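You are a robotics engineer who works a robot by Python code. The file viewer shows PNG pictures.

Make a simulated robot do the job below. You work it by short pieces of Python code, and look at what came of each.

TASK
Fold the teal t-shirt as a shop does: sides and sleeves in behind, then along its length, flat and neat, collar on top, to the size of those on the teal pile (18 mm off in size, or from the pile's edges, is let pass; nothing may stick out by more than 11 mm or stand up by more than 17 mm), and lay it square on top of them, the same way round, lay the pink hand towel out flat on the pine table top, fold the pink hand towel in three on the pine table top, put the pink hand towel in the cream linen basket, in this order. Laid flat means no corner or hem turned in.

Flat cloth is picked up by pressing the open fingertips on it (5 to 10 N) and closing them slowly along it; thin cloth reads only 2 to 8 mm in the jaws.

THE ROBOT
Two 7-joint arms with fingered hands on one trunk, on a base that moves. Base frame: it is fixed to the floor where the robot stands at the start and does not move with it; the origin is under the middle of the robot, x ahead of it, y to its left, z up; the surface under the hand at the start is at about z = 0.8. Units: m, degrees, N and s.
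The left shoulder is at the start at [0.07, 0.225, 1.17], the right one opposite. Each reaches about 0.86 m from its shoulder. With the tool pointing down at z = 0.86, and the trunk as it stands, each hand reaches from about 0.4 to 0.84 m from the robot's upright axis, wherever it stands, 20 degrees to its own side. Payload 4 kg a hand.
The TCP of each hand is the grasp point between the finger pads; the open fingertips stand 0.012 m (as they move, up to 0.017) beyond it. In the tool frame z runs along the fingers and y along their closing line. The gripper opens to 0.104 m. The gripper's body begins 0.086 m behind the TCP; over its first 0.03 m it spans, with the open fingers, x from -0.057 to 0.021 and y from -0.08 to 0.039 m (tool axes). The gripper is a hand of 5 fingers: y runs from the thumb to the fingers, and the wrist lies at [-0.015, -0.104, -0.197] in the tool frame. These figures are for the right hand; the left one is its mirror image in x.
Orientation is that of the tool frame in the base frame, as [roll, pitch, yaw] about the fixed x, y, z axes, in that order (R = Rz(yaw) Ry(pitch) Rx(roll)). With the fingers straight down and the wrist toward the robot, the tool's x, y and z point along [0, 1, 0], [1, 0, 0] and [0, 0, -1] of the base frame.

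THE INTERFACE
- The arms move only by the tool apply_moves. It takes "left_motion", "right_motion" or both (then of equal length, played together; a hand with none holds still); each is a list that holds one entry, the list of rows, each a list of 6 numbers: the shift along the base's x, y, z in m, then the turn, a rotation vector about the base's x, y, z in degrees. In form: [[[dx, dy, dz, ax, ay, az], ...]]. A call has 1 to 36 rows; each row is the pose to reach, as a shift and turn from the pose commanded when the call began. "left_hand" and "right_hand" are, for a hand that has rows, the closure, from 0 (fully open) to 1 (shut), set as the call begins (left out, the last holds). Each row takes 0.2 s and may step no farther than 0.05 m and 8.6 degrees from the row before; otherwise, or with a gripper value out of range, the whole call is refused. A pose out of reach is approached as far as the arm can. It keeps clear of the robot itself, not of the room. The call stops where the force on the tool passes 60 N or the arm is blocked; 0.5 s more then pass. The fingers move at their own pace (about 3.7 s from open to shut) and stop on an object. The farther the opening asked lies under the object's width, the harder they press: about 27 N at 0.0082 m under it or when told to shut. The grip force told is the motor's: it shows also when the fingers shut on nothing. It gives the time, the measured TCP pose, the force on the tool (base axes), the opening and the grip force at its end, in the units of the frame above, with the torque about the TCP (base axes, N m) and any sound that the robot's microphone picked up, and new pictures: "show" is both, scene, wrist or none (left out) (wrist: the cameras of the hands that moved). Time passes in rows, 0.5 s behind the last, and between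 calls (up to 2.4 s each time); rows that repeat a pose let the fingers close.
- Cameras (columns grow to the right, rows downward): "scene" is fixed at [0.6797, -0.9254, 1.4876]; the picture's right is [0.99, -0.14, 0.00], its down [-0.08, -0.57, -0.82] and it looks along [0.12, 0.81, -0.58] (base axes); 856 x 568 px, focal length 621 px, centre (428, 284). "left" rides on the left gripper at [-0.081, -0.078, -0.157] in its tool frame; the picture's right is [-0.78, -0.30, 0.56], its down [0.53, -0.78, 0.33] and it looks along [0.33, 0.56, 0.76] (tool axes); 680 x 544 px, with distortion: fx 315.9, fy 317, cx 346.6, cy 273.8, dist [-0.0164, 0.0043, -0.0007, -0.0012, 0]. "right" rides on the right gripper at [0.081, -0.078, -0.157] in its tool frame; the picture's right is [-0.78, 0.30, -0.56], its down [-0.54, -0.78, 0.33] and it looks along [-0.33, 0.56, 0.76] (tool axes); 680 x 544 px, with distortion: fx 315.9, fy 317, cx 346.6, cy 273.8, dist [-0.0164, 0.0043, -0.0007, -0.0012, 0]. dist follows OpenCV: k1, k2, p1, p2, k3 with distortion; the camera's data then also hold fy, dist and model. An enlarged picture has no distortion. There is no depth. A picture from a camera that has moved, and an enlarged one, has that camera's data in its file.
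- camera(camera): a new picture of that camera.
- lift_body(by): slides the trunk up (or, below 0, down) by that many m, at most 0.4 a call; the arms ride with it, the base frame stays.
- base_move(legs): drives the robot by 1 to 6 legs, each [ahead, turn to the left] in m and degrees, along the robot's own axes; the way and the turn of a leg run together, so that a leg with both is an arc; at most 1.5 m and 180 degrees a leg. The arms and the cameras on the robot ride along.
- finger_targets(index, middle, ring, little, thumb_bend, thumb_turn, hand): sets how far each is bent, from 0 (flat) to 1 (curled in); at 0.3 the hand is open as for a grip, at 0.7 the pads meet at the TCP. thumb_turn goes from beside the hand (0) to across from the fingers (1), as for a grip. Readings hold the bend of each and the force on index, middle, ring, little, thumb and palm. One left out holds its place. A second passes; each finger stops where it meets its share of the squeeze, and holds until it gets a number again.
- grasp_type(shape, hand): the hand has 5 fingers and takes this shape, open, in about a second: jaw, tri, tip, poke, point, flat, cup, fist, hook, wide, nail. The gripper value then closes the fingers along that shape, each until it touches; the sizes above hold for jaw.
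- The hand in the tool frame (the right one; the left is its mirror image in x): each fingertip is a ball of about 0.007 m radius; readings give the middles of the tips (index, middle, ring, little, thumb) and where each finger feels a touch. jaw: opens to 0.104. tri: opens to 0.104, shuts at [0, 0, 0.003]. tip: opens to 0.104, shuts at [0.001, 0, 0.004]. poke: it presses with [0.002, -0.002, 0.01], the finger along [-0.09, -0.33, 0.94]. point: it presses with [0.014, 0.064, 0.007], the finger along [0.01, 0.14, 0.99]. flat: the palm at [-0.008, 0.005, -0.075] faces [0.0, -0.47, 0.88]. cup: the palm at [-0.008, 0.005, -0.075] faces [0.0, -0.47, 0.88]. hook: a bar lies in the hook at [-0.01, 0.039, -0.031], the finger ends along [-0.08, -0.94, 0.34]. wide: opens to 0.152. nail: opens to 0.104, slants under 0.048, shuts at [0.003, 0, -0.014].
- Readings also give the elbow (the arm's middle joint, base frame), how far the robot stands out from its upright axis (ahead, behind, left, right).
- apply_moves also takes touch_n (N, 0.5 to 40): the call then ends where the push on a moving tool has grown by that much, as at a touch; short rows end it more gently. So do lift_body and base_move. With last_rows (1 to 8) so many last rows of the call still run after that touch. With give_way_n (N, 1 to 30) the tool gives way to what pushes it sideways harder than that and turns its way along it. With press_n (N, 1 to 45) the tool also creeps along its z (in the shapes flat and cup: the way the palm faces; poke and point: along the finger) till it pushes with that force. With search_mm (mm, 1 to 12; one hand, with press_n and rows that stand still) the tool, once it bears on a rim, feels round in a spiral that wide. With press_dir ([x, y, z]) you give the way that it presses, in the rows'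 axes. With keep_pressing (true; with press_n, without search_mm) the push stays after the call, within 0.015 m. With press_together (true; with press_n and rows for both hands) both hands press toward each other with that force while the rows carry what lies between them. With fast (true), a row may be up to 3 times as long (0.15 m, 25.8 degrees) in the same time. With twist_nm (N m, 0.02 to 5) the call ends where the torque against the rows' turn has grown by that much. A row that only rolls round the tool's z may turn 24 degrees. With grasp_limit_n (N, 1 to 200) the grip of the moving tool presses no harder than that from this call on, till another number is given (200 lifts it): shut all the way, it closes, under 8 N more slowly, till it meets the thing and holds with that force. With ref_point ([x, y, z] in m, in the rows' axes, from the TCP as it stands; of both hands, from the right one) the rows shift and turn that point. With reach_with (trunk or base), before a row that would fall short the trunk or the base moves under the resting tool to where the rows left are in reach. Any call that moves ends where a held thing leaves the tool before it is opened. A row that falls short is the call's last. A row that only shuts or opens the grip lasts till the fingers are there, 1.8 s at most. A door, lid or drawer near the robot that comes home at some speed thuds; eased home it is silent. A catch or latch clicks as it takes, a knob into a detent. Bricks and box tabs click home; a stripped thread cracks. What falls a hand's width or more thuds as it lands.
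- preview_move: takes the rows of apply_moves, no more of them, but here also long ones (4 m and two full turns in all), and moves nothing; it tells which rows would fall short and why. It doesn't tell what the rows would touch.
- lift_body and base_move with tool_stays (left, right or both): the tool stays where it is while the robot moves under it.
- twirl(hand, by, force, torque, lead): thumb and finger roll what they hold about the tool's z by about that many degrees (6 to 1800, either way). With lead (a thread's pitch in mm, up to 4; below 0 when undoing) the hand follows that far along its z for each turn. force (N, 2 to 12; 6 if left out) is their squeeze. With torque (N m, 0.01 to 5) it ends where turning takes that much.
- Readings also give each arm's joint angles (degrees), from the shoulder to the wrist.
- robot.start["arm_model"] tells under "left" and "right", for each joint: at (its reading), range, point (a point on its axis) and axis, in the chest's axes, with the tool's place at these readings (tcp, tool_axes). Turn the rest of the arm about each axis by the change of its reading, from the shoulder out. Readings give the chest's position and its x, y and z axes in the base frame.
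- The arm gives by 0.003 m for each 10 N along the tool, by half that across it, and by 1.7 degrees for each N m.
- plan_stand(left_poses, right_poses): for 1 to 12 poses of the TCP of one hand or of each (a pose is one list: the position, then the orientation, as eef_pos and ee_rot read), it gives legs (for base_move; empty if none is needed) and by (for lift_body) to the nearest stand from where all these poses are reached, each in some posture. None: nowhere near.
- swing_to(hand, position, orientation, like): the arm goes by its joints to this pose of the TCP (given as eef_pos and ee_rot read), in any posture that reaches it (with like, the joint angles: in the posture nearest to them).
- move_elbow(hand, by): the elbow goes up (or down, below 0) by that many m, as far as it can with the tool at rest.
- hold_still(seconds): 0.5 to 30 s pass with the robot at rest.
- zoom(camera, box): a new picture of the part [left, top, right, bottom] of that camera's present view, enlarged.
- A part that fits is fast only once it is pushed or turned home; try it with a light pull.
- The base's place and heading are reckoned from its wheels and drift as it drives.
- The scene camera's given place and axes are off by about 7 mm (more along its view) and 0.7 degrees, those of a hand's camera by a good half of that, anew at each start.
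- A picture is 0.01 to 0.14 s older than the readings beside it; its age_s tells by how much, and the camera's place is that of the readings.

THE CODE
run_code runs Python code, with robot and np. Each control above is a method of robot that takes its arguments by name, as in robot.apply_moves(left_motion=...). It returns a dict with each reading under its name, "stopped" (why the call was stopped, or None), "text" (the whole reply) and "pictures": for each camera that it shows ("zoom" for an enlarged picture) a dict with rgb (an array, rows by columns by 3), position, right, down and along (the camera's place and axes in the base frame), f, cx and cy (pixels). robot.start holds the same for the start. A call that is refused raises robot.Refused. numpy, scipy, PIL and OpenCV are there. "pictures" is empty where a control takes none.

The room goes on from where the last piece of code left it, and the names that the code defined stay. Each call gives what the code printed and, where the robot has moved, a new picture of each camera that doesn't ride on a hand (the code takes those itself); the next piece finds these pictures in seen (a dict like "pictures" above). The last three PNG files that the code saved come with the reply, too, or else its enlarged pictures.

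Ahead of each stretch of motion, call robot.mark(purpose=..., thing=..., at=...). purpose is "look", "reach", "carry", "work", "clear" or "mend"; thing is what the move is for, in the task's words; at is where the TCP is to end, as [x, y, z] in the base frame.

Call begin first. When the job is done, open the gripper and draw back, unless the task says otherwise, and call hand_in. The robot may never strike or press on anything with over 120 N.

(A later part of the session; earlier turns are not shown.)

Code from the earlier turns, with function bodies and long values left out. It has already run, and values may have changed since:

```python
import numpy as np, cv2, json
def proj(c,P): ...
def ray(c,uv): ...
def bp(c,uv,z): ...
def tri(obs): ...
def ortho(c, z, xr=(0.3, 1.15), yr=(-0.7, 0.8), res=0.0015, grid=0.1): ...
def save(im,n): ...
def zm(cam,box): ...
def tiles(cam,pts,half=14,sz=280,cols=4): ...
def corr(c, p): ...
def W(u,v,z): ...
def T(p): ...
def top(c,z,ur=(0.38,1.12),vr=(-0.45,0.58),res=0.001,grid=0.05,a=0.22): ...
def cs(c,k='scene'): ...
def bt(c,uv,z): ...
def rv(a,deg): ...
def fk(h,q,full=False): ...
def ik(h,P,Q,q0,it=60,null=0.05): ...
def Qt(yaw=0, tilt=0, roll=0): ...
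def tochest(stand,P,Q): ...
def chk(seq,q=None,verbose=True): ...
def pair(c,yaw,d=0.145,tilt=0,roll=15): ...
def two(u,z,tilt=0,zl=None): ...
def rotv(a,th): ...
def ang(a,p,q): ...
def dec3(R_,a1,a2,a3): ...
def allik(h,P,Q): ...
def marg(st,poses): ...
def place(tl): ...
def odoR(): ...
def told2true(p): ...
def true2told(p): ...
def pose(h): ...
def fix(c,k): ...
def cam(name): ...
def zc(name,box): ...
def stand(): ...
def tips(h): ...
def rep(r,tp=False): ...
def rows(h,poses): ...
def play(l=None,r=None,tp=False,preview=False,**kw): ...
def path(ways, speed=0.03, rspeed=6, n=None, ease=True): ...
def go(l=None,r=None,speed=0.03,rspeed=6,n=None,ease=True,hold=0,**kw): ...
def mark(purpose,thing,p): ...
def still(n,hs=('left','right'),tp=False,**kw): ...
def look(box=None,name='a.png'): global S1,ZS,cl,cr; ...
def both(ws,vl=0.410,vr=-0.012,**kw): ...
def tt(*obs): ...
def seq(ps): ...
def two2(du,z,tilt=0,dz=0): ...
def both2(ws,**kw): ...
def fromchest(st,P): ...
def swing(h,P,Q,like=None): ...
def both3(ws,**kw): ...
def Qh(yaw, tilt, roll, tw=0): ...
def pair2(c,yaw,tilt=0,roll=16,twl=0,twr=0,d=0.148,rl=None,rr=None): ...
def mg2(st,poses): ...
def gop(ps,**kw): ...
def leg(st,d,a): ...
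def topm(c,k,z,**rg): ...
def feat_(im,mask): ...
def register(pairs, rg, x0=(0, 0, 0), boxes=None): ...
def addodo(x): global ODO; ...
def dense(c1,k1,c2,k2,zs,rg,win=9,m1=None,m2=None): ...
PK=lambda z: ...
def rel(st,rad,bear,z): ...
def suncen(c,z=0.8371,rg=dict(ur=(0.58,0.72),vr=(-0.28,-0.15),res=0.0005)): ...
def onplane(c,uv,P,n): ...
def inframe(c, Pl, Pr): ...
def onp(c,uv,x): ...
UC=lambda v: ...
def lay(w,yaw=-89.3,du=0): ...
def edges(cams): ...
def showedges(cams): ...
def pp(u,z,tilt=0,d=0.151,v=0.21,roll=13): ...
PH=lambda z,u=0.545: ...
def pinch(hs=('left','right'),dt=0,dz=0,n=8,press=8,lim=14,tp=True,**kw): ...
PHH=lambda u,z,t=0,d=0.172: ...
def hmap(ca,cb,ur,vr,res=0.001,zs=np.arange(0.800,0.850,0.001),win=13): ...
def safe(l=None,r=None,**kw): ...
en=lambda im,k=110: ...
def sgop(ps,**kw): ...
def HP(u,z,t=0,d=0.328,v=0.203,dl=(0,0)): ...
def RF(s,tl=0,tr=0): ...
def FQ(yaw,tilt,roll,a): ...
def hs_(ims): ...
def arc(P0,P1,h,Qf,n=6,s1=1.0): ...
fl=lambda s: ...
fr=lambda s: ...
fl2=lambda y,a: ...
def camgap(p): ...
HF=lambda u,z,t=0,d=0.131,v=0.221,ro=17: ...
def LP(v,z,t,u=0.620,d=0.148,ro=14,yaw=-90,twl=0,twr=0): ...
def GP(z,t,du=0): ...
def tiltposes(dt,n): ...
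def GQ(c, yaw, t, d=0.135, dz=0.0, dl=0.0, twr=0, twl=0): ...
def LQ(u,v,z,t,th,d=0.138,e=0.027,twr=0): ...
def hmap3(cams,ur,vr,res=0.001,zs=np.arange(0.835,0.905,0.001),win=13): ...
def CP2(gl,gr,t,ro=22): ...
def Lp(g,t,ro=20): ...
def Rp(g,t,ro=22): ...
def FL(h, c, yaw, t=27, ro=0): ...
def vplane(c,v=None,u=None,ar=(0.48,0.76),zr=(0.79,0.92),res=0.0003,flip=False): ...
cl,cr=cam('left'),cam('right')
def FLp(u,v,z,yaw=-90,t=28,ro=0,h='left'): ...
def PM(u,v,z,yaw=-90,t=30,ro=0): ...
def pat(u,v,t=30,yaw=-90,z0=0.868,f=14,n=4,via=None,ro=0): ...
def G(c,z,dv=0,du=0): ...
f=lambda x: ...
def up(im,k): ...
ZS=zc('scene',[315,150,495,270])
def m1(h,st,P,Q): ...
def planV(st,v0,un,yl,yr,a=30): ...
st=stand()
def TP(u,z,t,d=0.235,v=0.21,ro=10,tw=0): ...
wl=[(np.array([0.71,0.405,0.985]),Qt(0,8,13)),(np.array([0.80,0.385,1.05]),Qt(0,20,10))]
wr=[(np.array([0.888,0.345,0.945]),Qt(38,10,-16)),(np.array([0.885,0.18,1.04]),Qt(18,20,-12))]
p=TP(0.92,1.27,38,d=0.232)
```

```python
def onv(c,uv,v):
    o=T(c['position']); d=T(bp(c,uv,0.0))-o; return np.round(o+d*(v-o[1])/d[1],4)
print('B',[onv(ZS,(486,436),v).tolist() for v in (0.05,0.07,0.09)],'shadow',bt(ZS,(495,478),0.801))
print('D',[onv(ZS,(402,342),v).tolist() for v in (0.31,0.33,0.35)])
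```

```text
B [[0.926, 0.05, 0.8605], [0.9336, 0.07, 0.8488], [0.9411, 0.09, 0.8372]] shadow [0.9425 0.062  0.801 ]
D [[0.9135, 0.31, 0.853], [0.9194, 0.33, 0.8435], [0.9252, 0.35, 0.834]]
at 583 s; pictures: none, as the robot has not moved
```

```python
def TP2(u,z,t,d=0.234,v=0.21,ro=10,du=0.0,dz=0.0):
    p=TP(u,z,t,d,v,ro); p['right']=(p['right'][0]+[du,0,dz],p['right'][1]); return p
ps=[TP2(0.915,1.232,38,dz=-0.008),TP2(0.87,1.185,38,dz=-0.008,du=0.003),TP2(0.74,1.06,38,du=0.008,dz=-0.006),TP2(0.60,0.925,36,du=0.012,dz=-0.004),TP2(0.525,0.86,32,du=0.015)]
mark('carry','pink hand towel: lay it out flat',(0.505,0.093,0.825))
sgop(ps,speed=0.024)
look([215,150,475,290]); save(en(ZS['rgb'],130),'b.png')
```

```text
t 589.3 stopped None stand [0.214 0.205 0.23  1.313]
  l [0.5249 0.3271 0.8601] y [0.85 0.   0.53] z [ 0.53 -0.17 -0.83] F [2.8, 0.2, 0.2] w 0.0 g 17.5 ff [0.0, 0.0, 0.0, 0.1, 0.1, 0.0] q [-31  34 -42 120 -75 -42  98]
  r [0.54   0.0931 0.8601] y [0.85 0.   0.53] z [ 0.53  0.17 -0.83] F [-0.2, -0.2, -0.9] w 0.0053 g 18.2 ff [0.0, 0.1, 0.0, 0.0, 0.0, 0.1] q [  37   42 -121  119  -53  -91  123]
  > left joints allow a turn about the tool's z of: [290.0, -80.0]
  > right joints allow a turn about the tool's z of: [160.0, -110.0]
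at 589 s; pictures: scene, a.png, b.png
```

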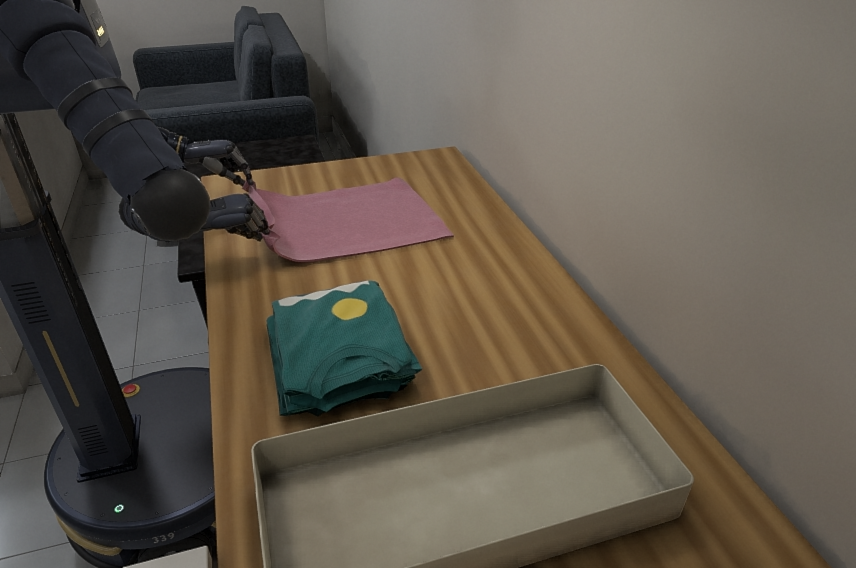

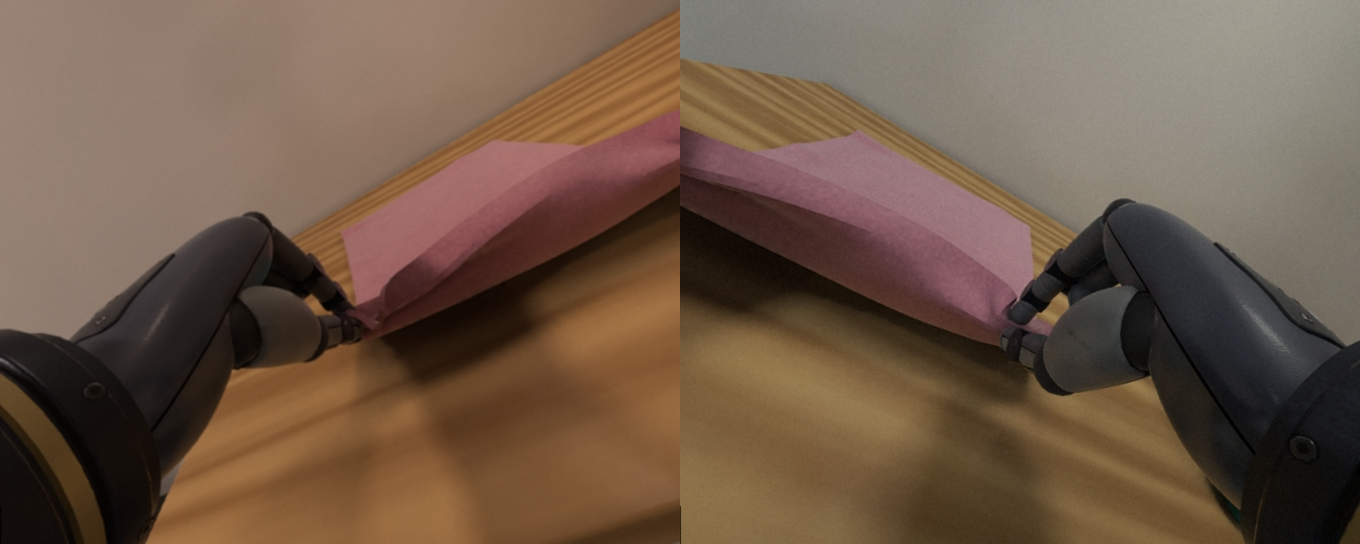

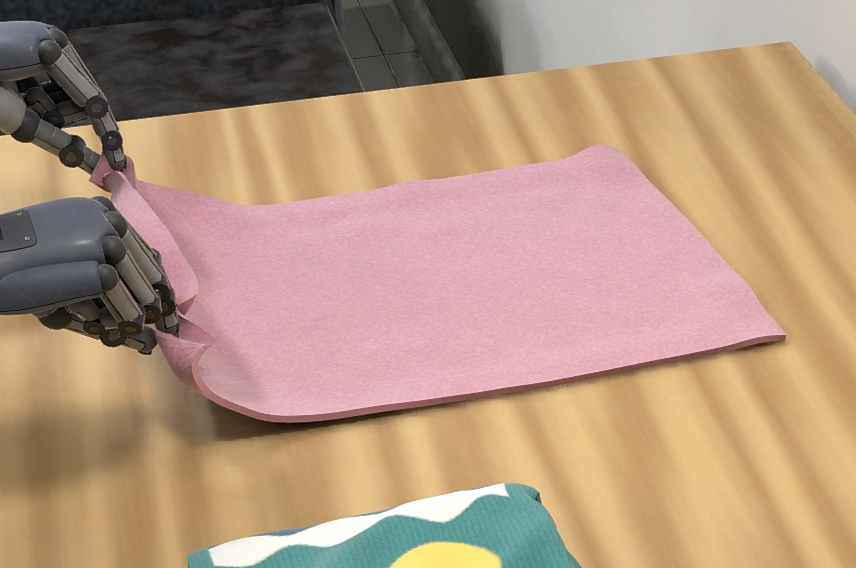

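```python
sgop([TP2(0.495,0.829,27,du=0.017,d=0.236)],speed=0.015)
mark('clear','pink hand towel',(0.47,0.09,0.9))
still(1,left_hand=0.74,right_hand=0.74)
look([215,150,475,290]); save(en(ZS['rgb'],130),'b.png')
```

```text
t 590.9 stopped None stand [0.214 0.205 0.23  1.313]
  l [0.4948 0.3282 0.8283] y [0.89 0.   0.45] z [ 0.45 -0.17 -0.88] F [2.8, -1.7, 1.6] w 0.0 g 18.7 ff [0.0, 0.0, 0.0, 0.1, 0.0, 0.1] q [-33  34 -43 118 -74 -41  99]
  r [0.5118 0.0919 0.8286] y [0.89 0.   0.45] z [ 0.44  0.17 -0.88] F [0.2, 1.2, -0.4] w 0.0053 g 17.4 ff [0.0, 0.0, 0.0, 0.1, 0.0, 0.1] q [  34   41 -121  117  -51  -89  125]
  > left joints allow a turn about the tool's z of: [130.0, -80.0]
  > right joints allow a turn about the tool's z of: [160.0, -110.0]
t 592.2 stopped None stand [0.214 0.205 0.23  1.313]
  l [0.4951 0.3284 0.8287] y [0.89 0.   0.45] z [ 0.45 -0.17 -0.88] F [2.1, 0.2, 1.5] w 0.028 g 0.1 ff [0.1, 0.0, 0.0, 0.0, 0.0, 0.0] q [-33  34 -43 118 -73 -41  99]
  r [0.5118 0.0915 0.8289] y [0.89 0.   0.45] z [ 0.44  0.17 -0.88] F [0.3, -0.5, 0.0] w 0.026 g 0.1 ff [0.0, 0.0, 0.1, 0.0, 0.0, 0.1] q [  34   42 -121  117  -51  -89  125]
  > left joints allow a turn about the tool's z of: [130.0, -80.0]
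  > right joints allow a turn about the tool's z of: [160.0, -110.0]
at 592 s; pictures: scene, a.png, b.png
```

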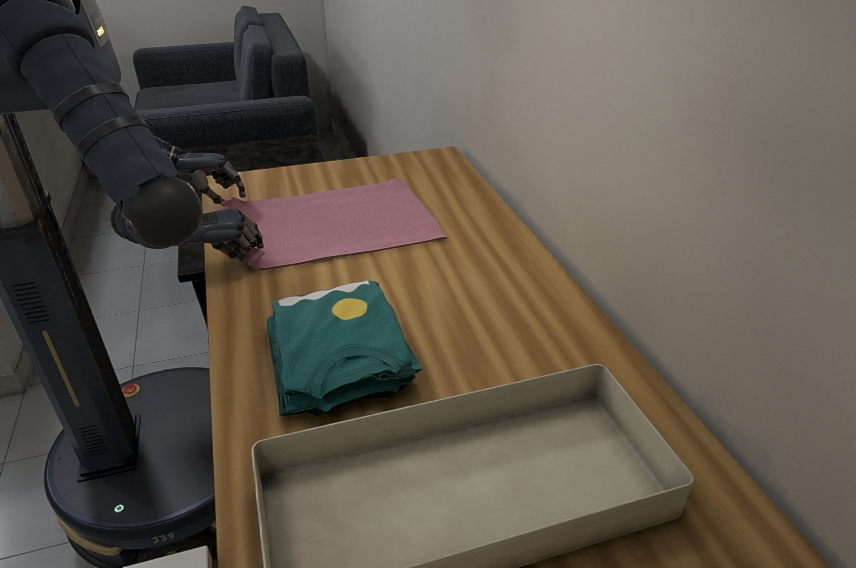

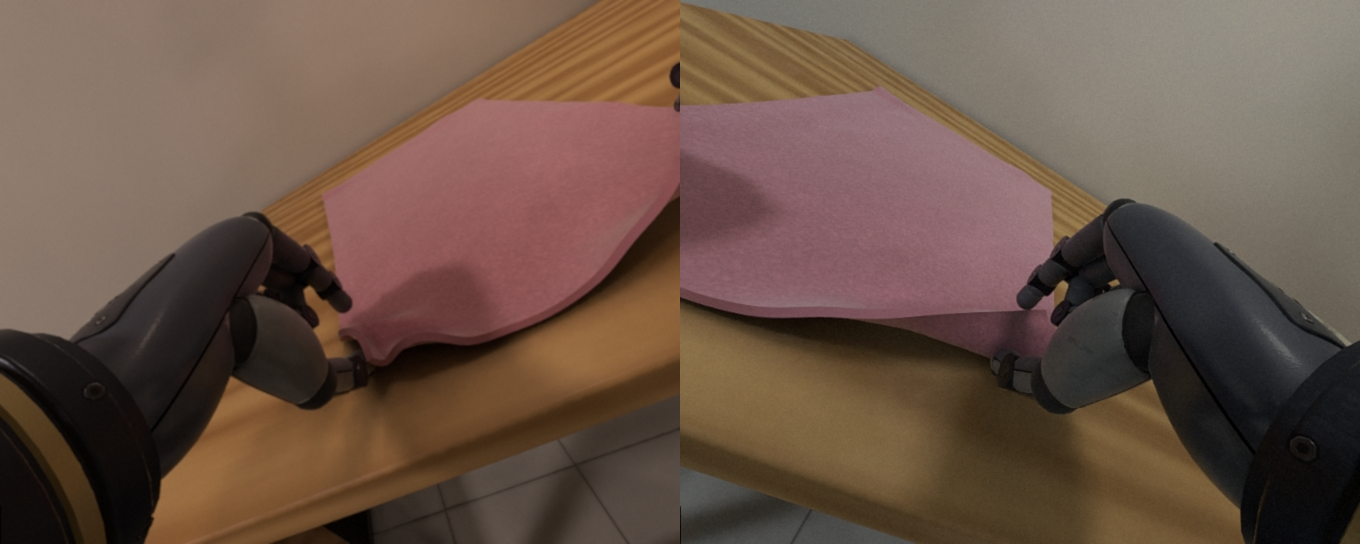

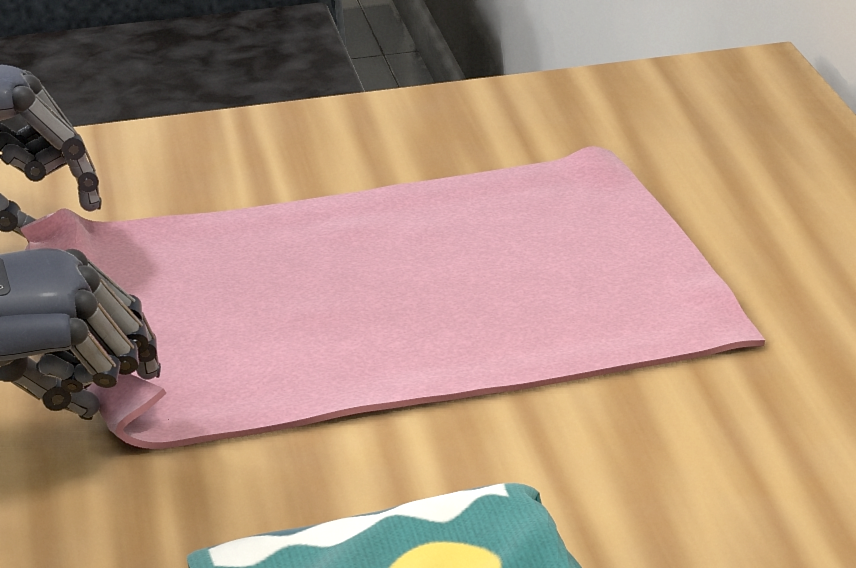

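```python
print('flap tip'); tt((ZS,(163,393)),(cr,(365,310))); print(tips('right')[[0,4]],tips('left')[[0,4]])
def LR(l,r,t,ro=10): return {'left':(np.array(l),Qh(0,t,ro)),'right':(np.array(r),Qh(0,t,-ro))}
ps=[LR((0.478,0.329,0.826),(0.492,0.082,0.824),22),LR((0.452,0.33,0.823),(0.456,0.072,0.820),12),LR((0.445,0.333,0.85),(0.445,0.07,0.845),8),LR((0.47,0.335,0.90),(0.47,0.075,0.90),8)]
print([mg2(stand(),p) for p in ps])
sgop(ps,speed=0.014)
look([195,150,475,290]); save(en(ZS['rgb'],130),'b.png')
```

```text
flap tip
[0.5395 0.075  0.8266] [[2.9, -5.4], [-0.2, 5.5]]
[[0.53187952 0.09215194 0.83491874]
 [0.49380864 0.09244363 0.81580217]] [[0.51557698 0.32739637 0.83407225]
 [0.47726616 0.32800946 0.81697123]]
[[24, 24], [19, 19], [11, 12], [2, 2]]
t 595.2 stopped None stand [0.214 0.205 0.23  1.312]
  l [0.47   0.335  0.9007] y [0.99 0.01 0.14] z [ 0.14 -0.18 -0.97] F [-0.1, 0.0, 1.0] w 0.028 g 0.1 ff [0.0, 0.0, 0.0, 0.1, 0.0, 0.1] q [-29  42 -44 142 -31 -62  70]
  r [0.4703 0.0748 0.9003] y [0.99 0.   0.14] z [ 0.14  0.17 -0.98] F [0.4, -0.7, -0.9] w 0.0258 g 0.1 ff [0.0, 0.0, 0.0, 0.0, 0.1, 0.0] q [  41   52 -120  142  -30  -87  114]
  > left joints allow a turn about the tool's z of: [300.0, -40.0]
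  > right joints allow a turn about the tool's z of: [40.0, -90.0]
at 595 s; pictures: scene, a.png, b.png
```

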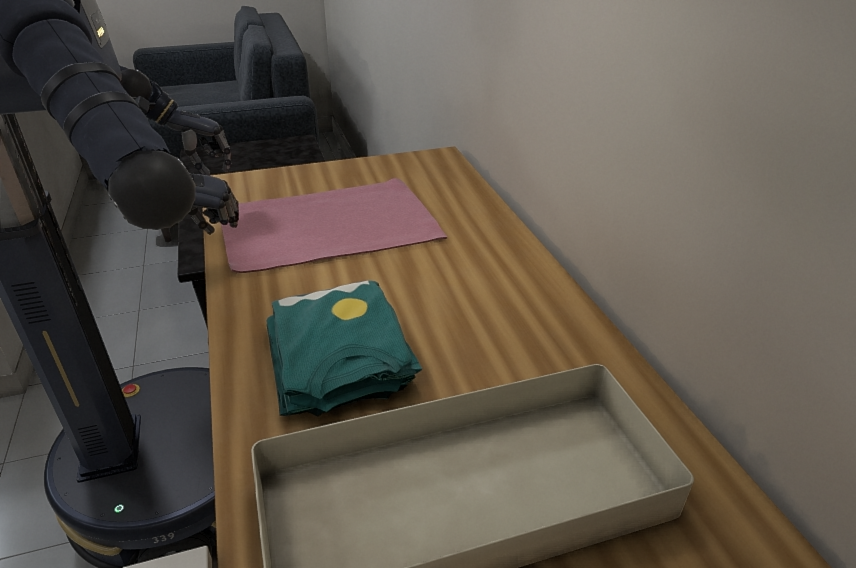

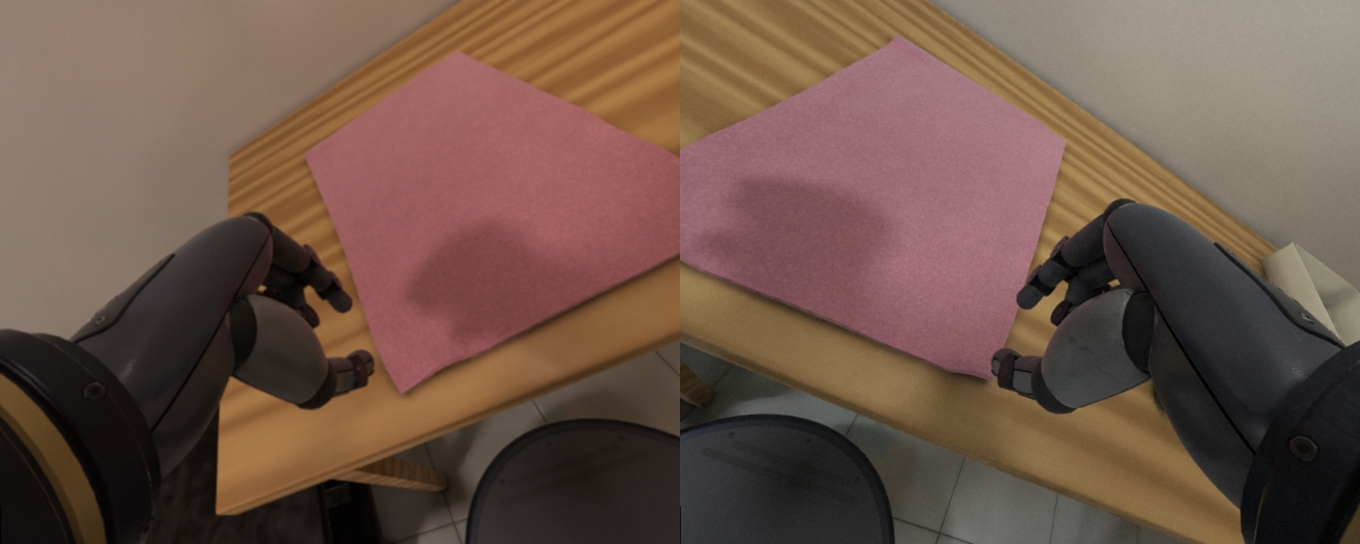

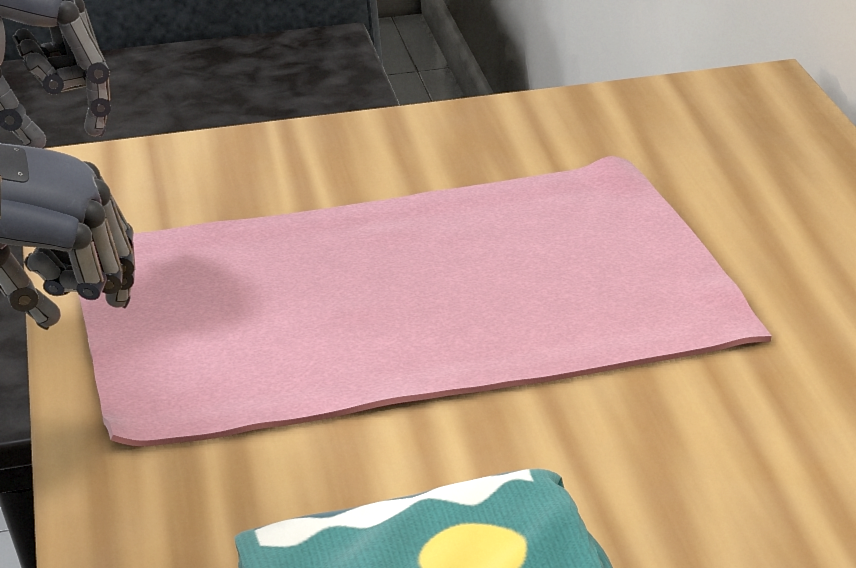

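```python
a=zc('scene',[372,165,422,198]); b=zc('left',[275,125,345,181]); c=zc('right',[180,12,250,68])
save(hs_([en(a['rgb'],130),en(b['rgb'],150),en(c['rgb'],140)]),'a.png')
save(hs_([en(top(x,0.805,ur=(0.42,1.0),vr=(0.0,0.42),res=0.001),140) for x in (ZS,cl,cr)]),'b.png')
```

```text
at 595 s; pictures: b.png
```

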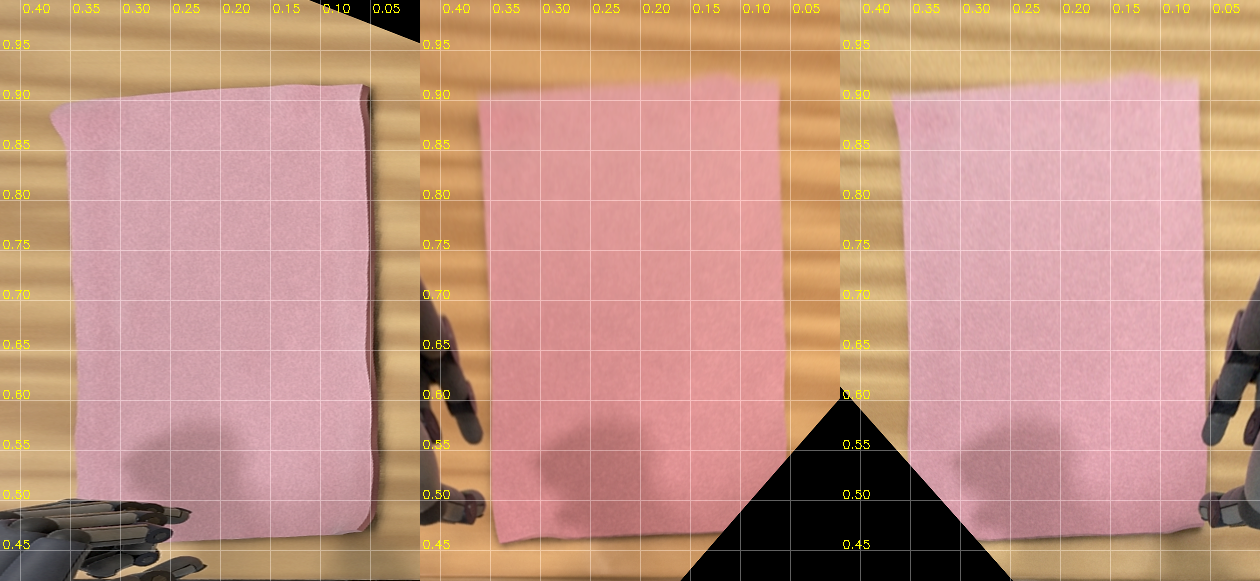

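```python
save(hs_([en(a['rgb'],130),en(b['rgb'],150),en(c['rgb'],140)]),'c.png')
for n,p1,p2,p3 in (('far left',(626,160),(305,157),(214,37)),('far right',(770,337),(461,52),(386,143))):
    print(n,end=' '); tt((ZS,p1),(cl,p2),(cr,p3))
print('near left',bt(cl,(402,392),0.806),'near right',bt(cr,(311,378),0.806),bt(ZS,(112,437),0.808))
```

```text
far left [0.8958 0.3653 0.8024] [[-1.4, -0.6], [-1.6, 1.0], [2.7, 1.8]]
far right [0.9158 0.0597 0.8023] [[-0.6, 0.5], [-0.9, -0.6], [0.1, 0.8]]
near left [0.4579 0.3396 0.806 ] near right [0.4757 0.0571 0.806 ] [0.4705 0.056  0.808 ]
at 595 s; pictures: none, as the robot has not moved
```

View /tmp/c.png

```text
The path /tmp/c.png does not exist. Please provide a valid path.
```

```python
import os; print(os.getcwd())
save(en(a['rgb'],130),'a.png'); save(hs_([en(b['rgb'],150),en(c['rgb'],140)]),'b.png')
```

```text
/workdir/runs/start0
at 595 s; pictures: a.png, b.png
```

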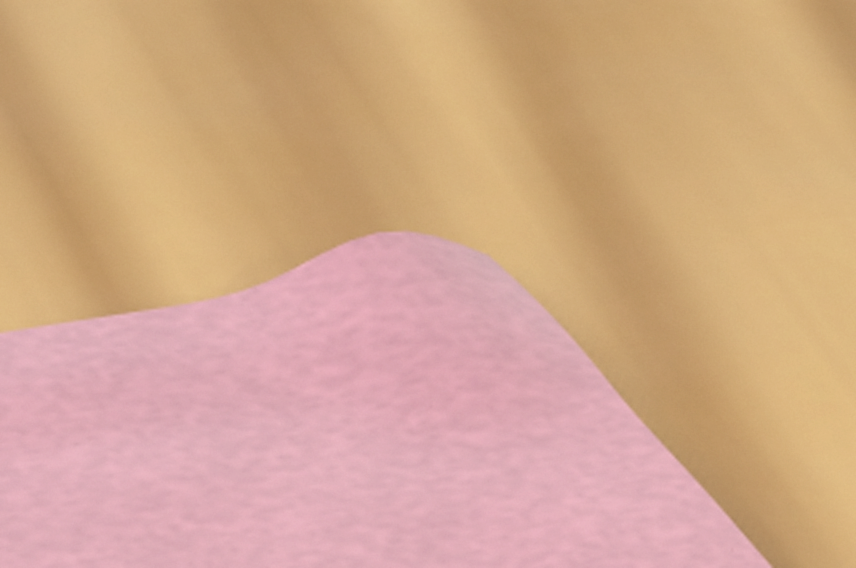

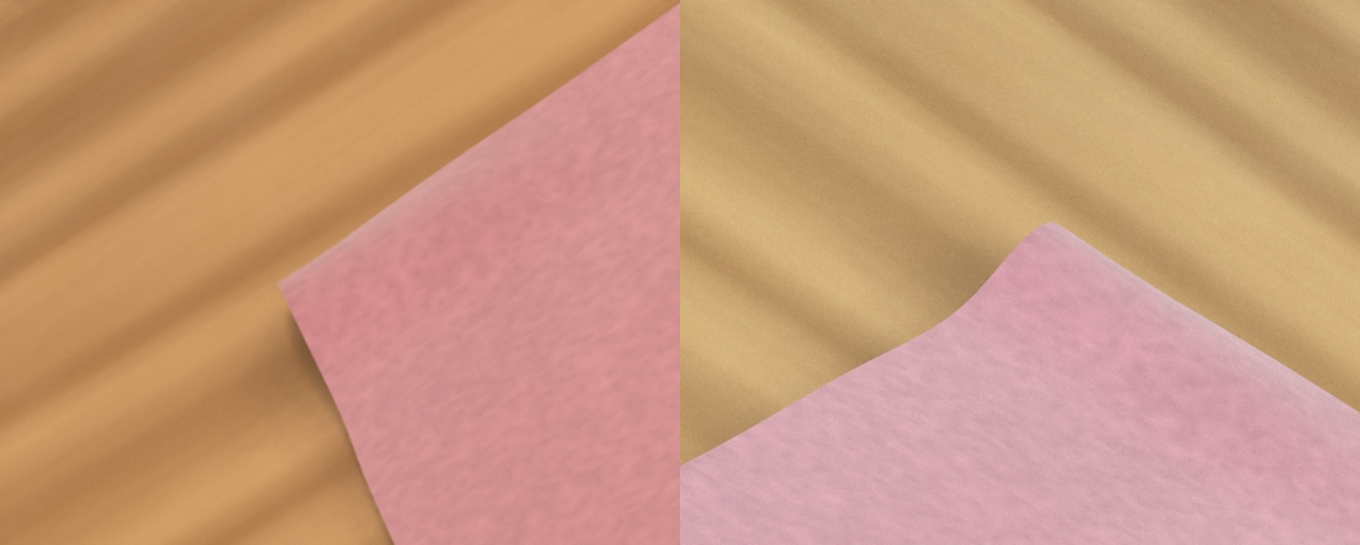

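```python
TA=2.2; ex=rv([0,0,1],TA)@[1,0,0]; ey=rv([0,0,1],TA)@[0,1,0]
def TW(pl,pr,t,ro=8,yaw=TA): return {'left':(np.array(pl,float),Qh(yaw,t,ro)),'right':(np.array(pr,float),Qh(yaw,t,-ro))}
FLc=np.array([0.902,0.356,0]); FRc=np.array([0.917,0.060,0])
gl=FLc-ex*0.032-ey*0.017+[0,0,0.816]; gr=FRc-ex*0.032+ey*0.017+[0,0,0.816]
print(gl,gr,mg2(stand(),TW(gl,gr,1.5)))
mark('reach','pink hand towel: far corners',gr)
ps=[TW((0.62,0.336,0.915),(0.63,0.076,0.915),6),TW(gl+[-0.012,0,0.06],gr+[-0.012,0,0.06],3)]
sgop(ps,speed=0.045,left_hand=0.61,right_hand=0.61)
look([360,150,480,260]); ZL=zc('left',[270,230,490,406]); ZR=zc('right',[210,230,430,406]); save(hs_([en(ZL['rgb'],150),en(ZR['rgb'],140)]),'a.png'); save(en(ZS['rgb'],130),'b.png')
```

```text
[0.87067618 0.33778412 0.816     ] [0.88437099 0.07575906 0.816     ] [47, 42]
t 598.2 stopped None stand [0.214 0.205 0.23  1.313]
  l [0.8586 0.3377 0.8756] y [1.   0.03 0.05] z [ 0.06 -0.14 -0.99] F [0.5, 0.5, 2.8] w 0.0403 g 0.0 ff [0.1, 0.0, 0.1, 0.0, 0.0, 0.0] q [ 33  17 -38  76  15 -58  38]
  r [0.8721 0.0767 0.8767] y [1.   0.04 0.06] z [ 0.05  0.14 -0.99] F [0.3, -0.3, -1.9] w 0.0381 g 0.1 ff [0.0, 0.0, 0.0, 0.1, 0.1, 0.0] q [  72   29 -108   73   38  -34   80]
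  > left joints allow a turn about the tool's z of: [90.0, -100.0]
  > right joints allow a turn about the tool's z of: [90.0, -20.0]
at 598 s; pictures: scene, a.png, b.png
```

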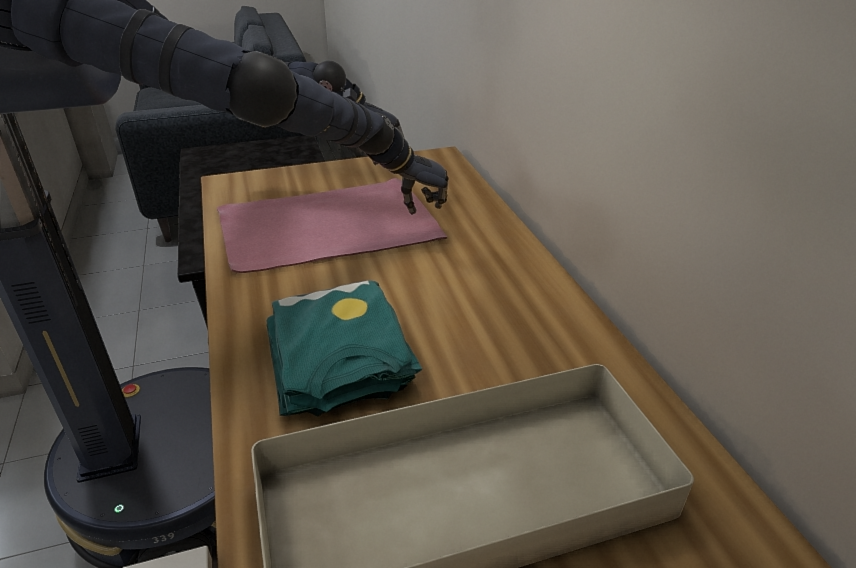

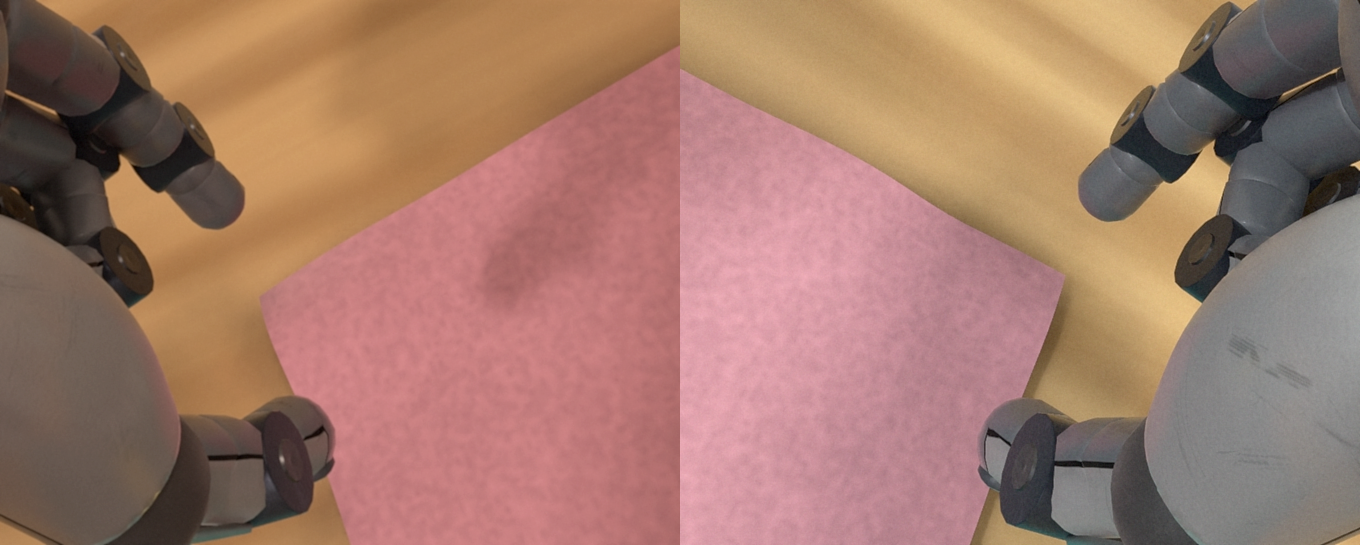

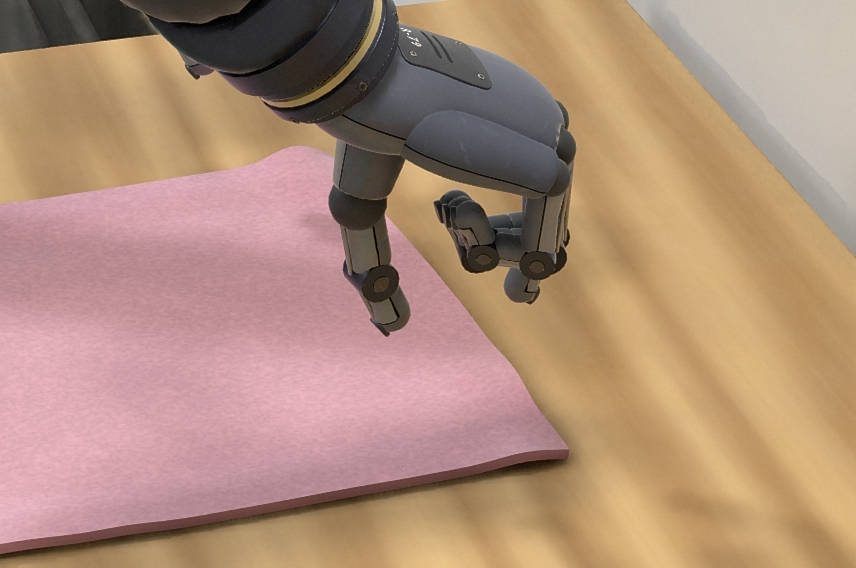

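```python
FLc=bt(ZL,(259,297),0.807); FRc=bt(ZR,(384,273),0.808); print(FLc,FRc, bt(ZL,(352,544),0.806),bt(ZR,(292,544),0.806),bt(ZS,(568,452),0.808))
FLc[2]=FRc[2]=0
gl=FLc-ex*0.033-ey*0.016+[0,0,0.8155]; gr=FRc-ex*0.033+ey*0.016+[0,0,0.8155]
print(gl,gr,np.linalg.norm(gl-gr))
sgop([TW(gl+[0,0,0.02],gr+[0,0,0.02],1.5),TW(gl+[0,0,0.002],gr+[0,0,0.002],1.5)],speed=0.02)
p=TW(gl-[0,0,0.001],gr-[0,0,0.001],1.5)
play(l=[p['left']]*4,r=[p['right']]*4,press_n=9,press_dir=[0,0,-1],tp=True)
look([360,150,480,260]); ZL=zc('left',[270,230,490,406]); ZR=zc('right',[210,230,430,406]); save(hs_([en(ZL['rgb'],150),en(ZR['rgb'],140)]),'a.png')
```

```text
[0.8975 0.3605 0.807 ] [0.9152 0.0633 0.808 ] [0.8271 0.3559 0.806 ] [0.8419 0.0594 0.806 ] [0.9133 0.0502 0.808 ]
[0.86513853 0.343245   0.8155    ] [0.88161012 0.07802141 0.8155    ] 0.2657345747346448
t 599.9 stopped None stand [0.214 0.205 0.23  1.312]
  l [0.8652 0.3436 0.8171] y [1.   0.04 0.02] z [ 0.03 -0.13 -0.99] F [0.7, 1.7, 3.2] w 0.0403 g 0.0 ff [0.0, 0.0, 0.0, 0.0, 0.0, 0.0] q [ 34  15 -39  64  16 -48  37]
  r [0.8817 0.0778 0.8167] y [1.   0.04 0.02] z [ 0.02  0.14 -0.99] F [-0.7, -0.4, 0.4] w 0.0381 g 0.1 ff [0.1, 0.0, 0.0, 0.0, 0.1, 0.0] q [  68   22 -110   58   42  -26   76]
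  > left joints allow a turn about the tool's z of: [70.0, -80.0]
  > right joints allow a turn about the tool's z of: [70.0, -10.0]
t 601.2 stopped None stand [0.214 0.205 0.23  1.312]
  l [0.8647 0.3433 0.8148] y [1.   0.04 0.03] z [ 0.04 -0.14 -0.99] F [1.9, 2.4, 8.5] w 0.0403 g 0.0 ff [0.0, 0.1, 0.0, 0.0, 0.0, 0.0] q [ 34  14 -39  63  16 -47  37]
    tips [[0.8932, 0.3441, 0.8115], [0.8588, 0.3585, 0.8605], [0.8549, 0.3747, 0.866], [0.853, 0.3889, 0.8704], [0.8363, 0.3419, 0.8102]]
  r [0.8815 0.078  0.8143] y [1.   0.04 0.02] z [ 0.02  0.15 -0.99] F [-2.3, -3.1, 9.1] w 0.0428 g 6.7 ff [0.1, 0.0, 0.0, 0.1, 0.1, 0.1] q [  67   21 -110   56   43  -25   76]
    tips [[0.9103, 0.0795, 0.8123], [0.8772, 0.0621, 0.8594], [0.8743, 0.0448, 0.8646], [0.8744, 0.0331, 0.8699], [0.8539, 0.0783, 0.8107]]
  > left joints allow a turn about the tool's z of: [70.0, -70.0]
  > right joints allow a turn about the tool's z of: [70.0, -10.0]
at 601 s; pictures: scene, b.png, a.png
```

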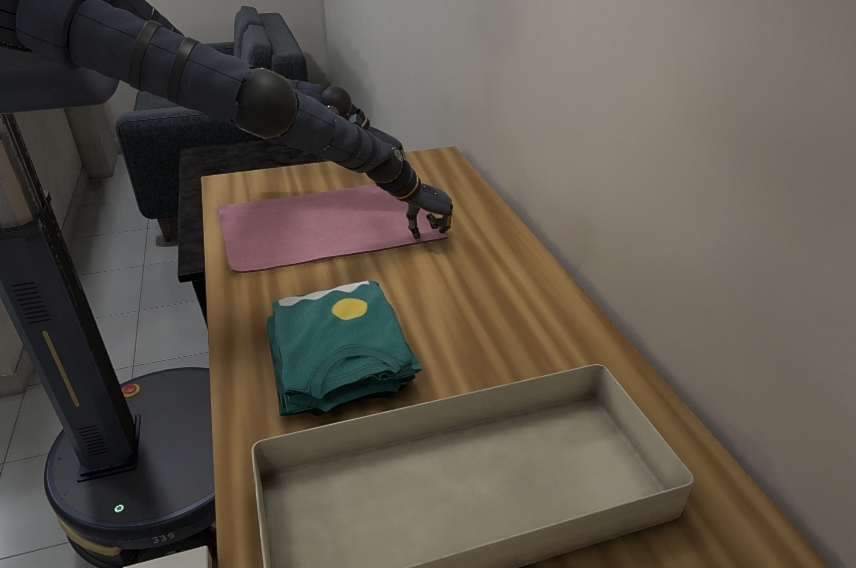

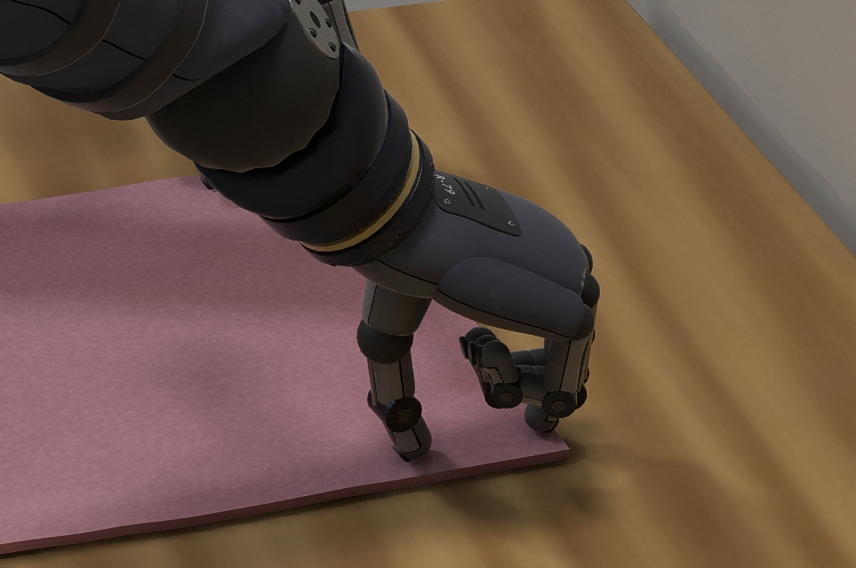

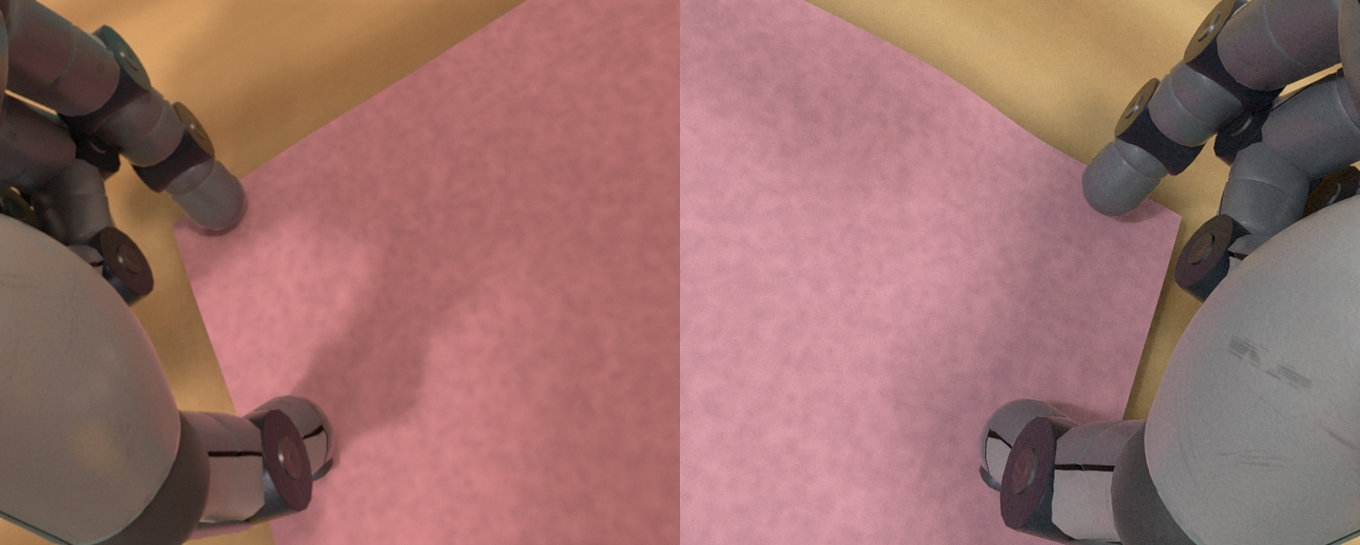

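```python
mark('work','pink hand towel: fold the far third in',(0.66,0.07,0.83))
still(3,left_hand=1,right_hand=1,grasp_limit_n=18,press_n=9,press_dir=[0,0,-1],tp=True)
(Pl,Ql),(Pr,Qr)=pose('left'),pose('right')
dz=[(0,0.001),(0,0.003),(0.001,0.007),(0.002,0.015),(0.005,0.028)]
play(l=[(Pl+[-a_,0,z],Ql) for a_,z in dz],r=[(Pr+[-a_,0,z],Qr) for a_,z in dz],tp=True)
look([360,150,480,260]); ZL=zc('left',[270,230,490,406]); ZR=zc('right',[210,230,430,406]); save(hs_([en(ZL['rgb'],150),en(ZR['rgb'],140)]),'a.png'); save(en(ZS['rgb'],130),'b.png')
```

```text
t 604.1 stopped None stand [0.214 0.205 0.23  1.312]
  l [0.8638 0.3431 0.8142] y [1.   0.04 0.03] z [ 0.04 -0.14 -0.99] F [0.2, 0.8, 8.5] w 0.0 g 18.0 ff [0.0, 0.0, 0.0, 0.0, 0.1, 0.1] q [ 34  14 -39  63  16 -47  37]
    tips [[0.8663, 0.3404, 0.8104], [0.8579, 0.3588, 0.8706], [0.8545, 0.3764, 0.8738], [0.8528, 0.388, 0.8769], [0.8506, 0.3416, 0.8115]]
  r [0.8816 0.0818 0.8123] y [1.   0.04 0.03] z [ 0.03  0.15 -0.99] F [-2.3, 1.8, 11.3] w 0.0104 g 17.4 ff [0.1, 0.1, 0.0, 0.0, 0.0, 0.0] q [  66   21 -110   56   42  -25   76]
    tips [[0.8907, 0.0843, 0.8102], [0.8773, 0.0655, 0.8691], [0.877, 0.0464, 0.873], [0.8753, 0.0339, 0.8774], [0.876, 0.0771, 0.8115]]
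  > left joints allow a turn about the tool's z of: [70.0, -80.0]
  > right joints allow a turn about the tool's z of: [70.0, -10.0]
t 605.7 stopped None stand [0.214 0.205 0.23  1.312]
  l [0.8596 0.3433 0.8371] y [1.   0.04 0.03] z [ 0.04 -0.14 -0.99] F [3.2, -0.5, -1.0] w 0.0 g 18.1 ff [0.0, 0.0, 0.0, 0.0, 0.1, 0.1] q [ 33  16 -39  70  16 -52  38]
    tips [[0.8621, 0.3407, 0.8333], [0.8556, 0.3608, 0.8934], [0.8516, 0.3772, 0.8983], [0.8504, 0.3895, 0.9003], [0.8464, 0.3419, 0.8344]]
  r [0.8767 0.078  0.8327] y [1.   0.04 0.03] z [ 0.02  0.15 -0.99] F [-0.9, 0.4, -1.3] w 0.0098 g 18.0 ff [0.0, 0.0, 0.0, 0.0, 0.1, 0.0] q [  68   24 -108   63   40  -29   78]
    tips [[0.8848, 0.0794, 0.8306], [0.8728, 0.0621, 0.8896], [0.8724, 0.043, 0.8936], [0.8707, 0.0305, 0.8981], [0.8711, 0.0733, 0.832]]
  > left joints allow a turn about the tool's z of: [80.0, -80.0]
  > right joints allow a turn about the tool's z of: [80.0, -20.0]
at 606 s; pictures: scene, a.png, b.png
```

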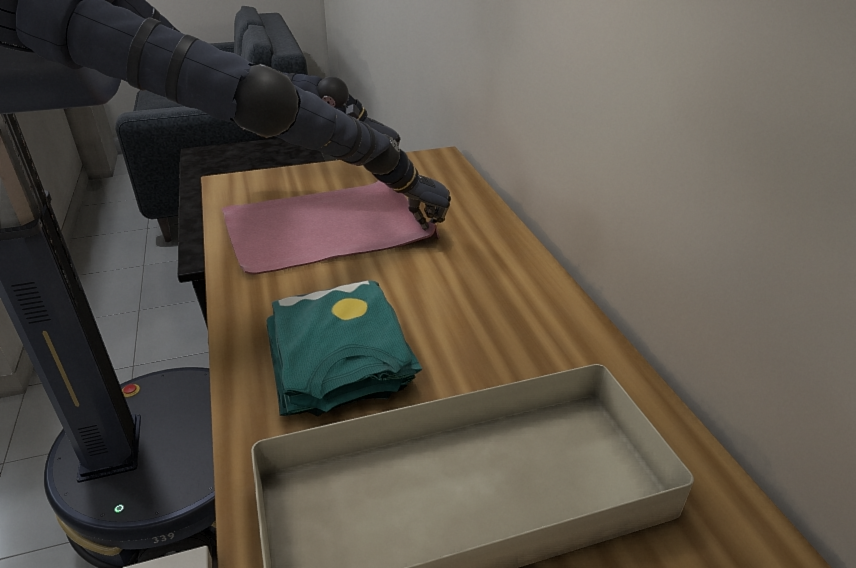

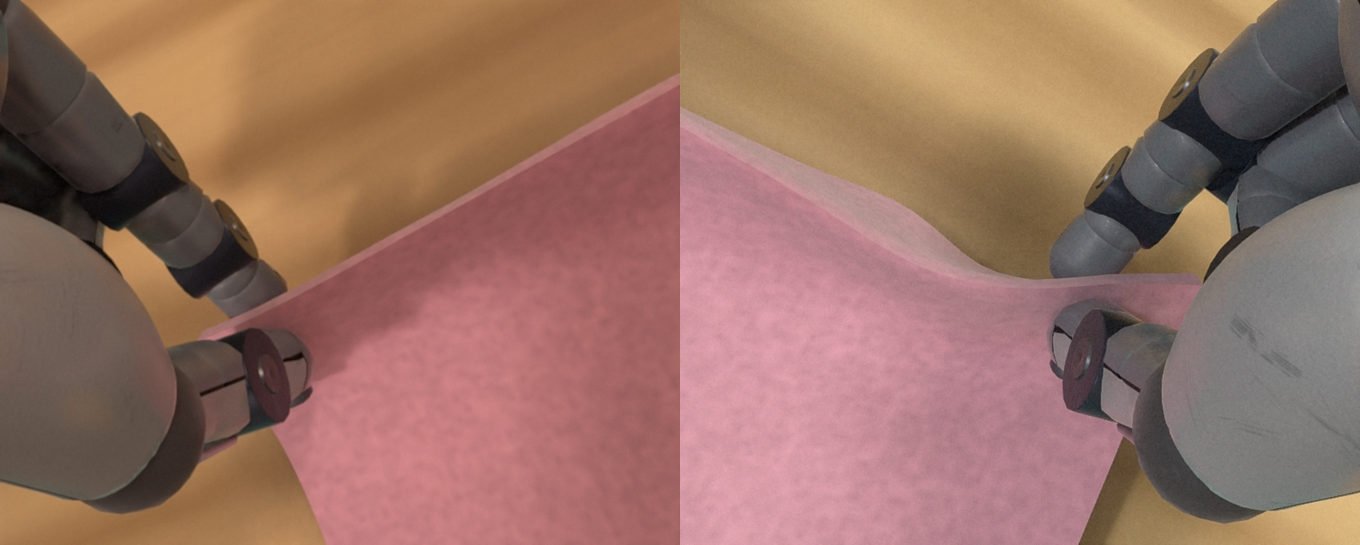

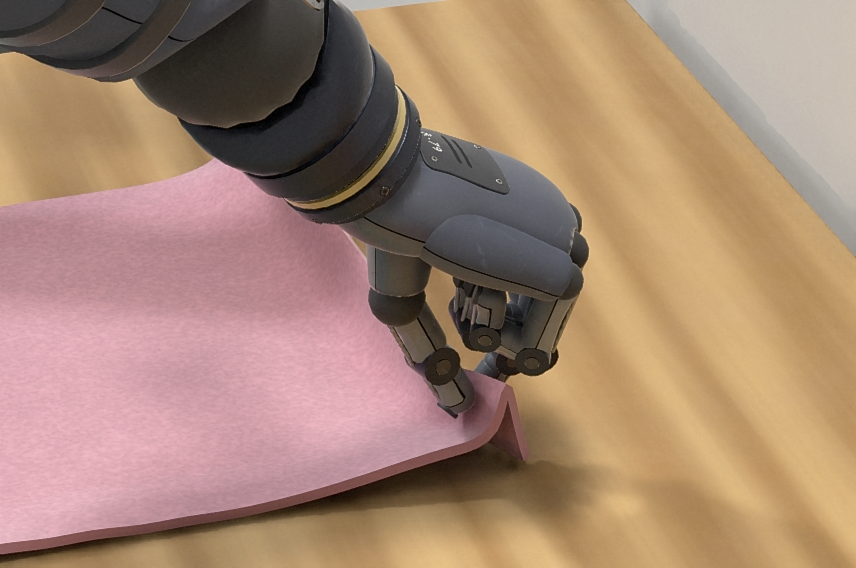

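```python
ZN=zc('scene',[205,175,445,290]); save(en(top(ZN,0.805,ur=(0.42,0.95),vr=(0.0,0.42),res=0.0007),140),'a.png')
ZL2=zc('left',[310,270,430,366]); save(en(ZL2['rgb'],150),'b.png')
```

```text
at 606 s; pictures: a.png, b.png
```

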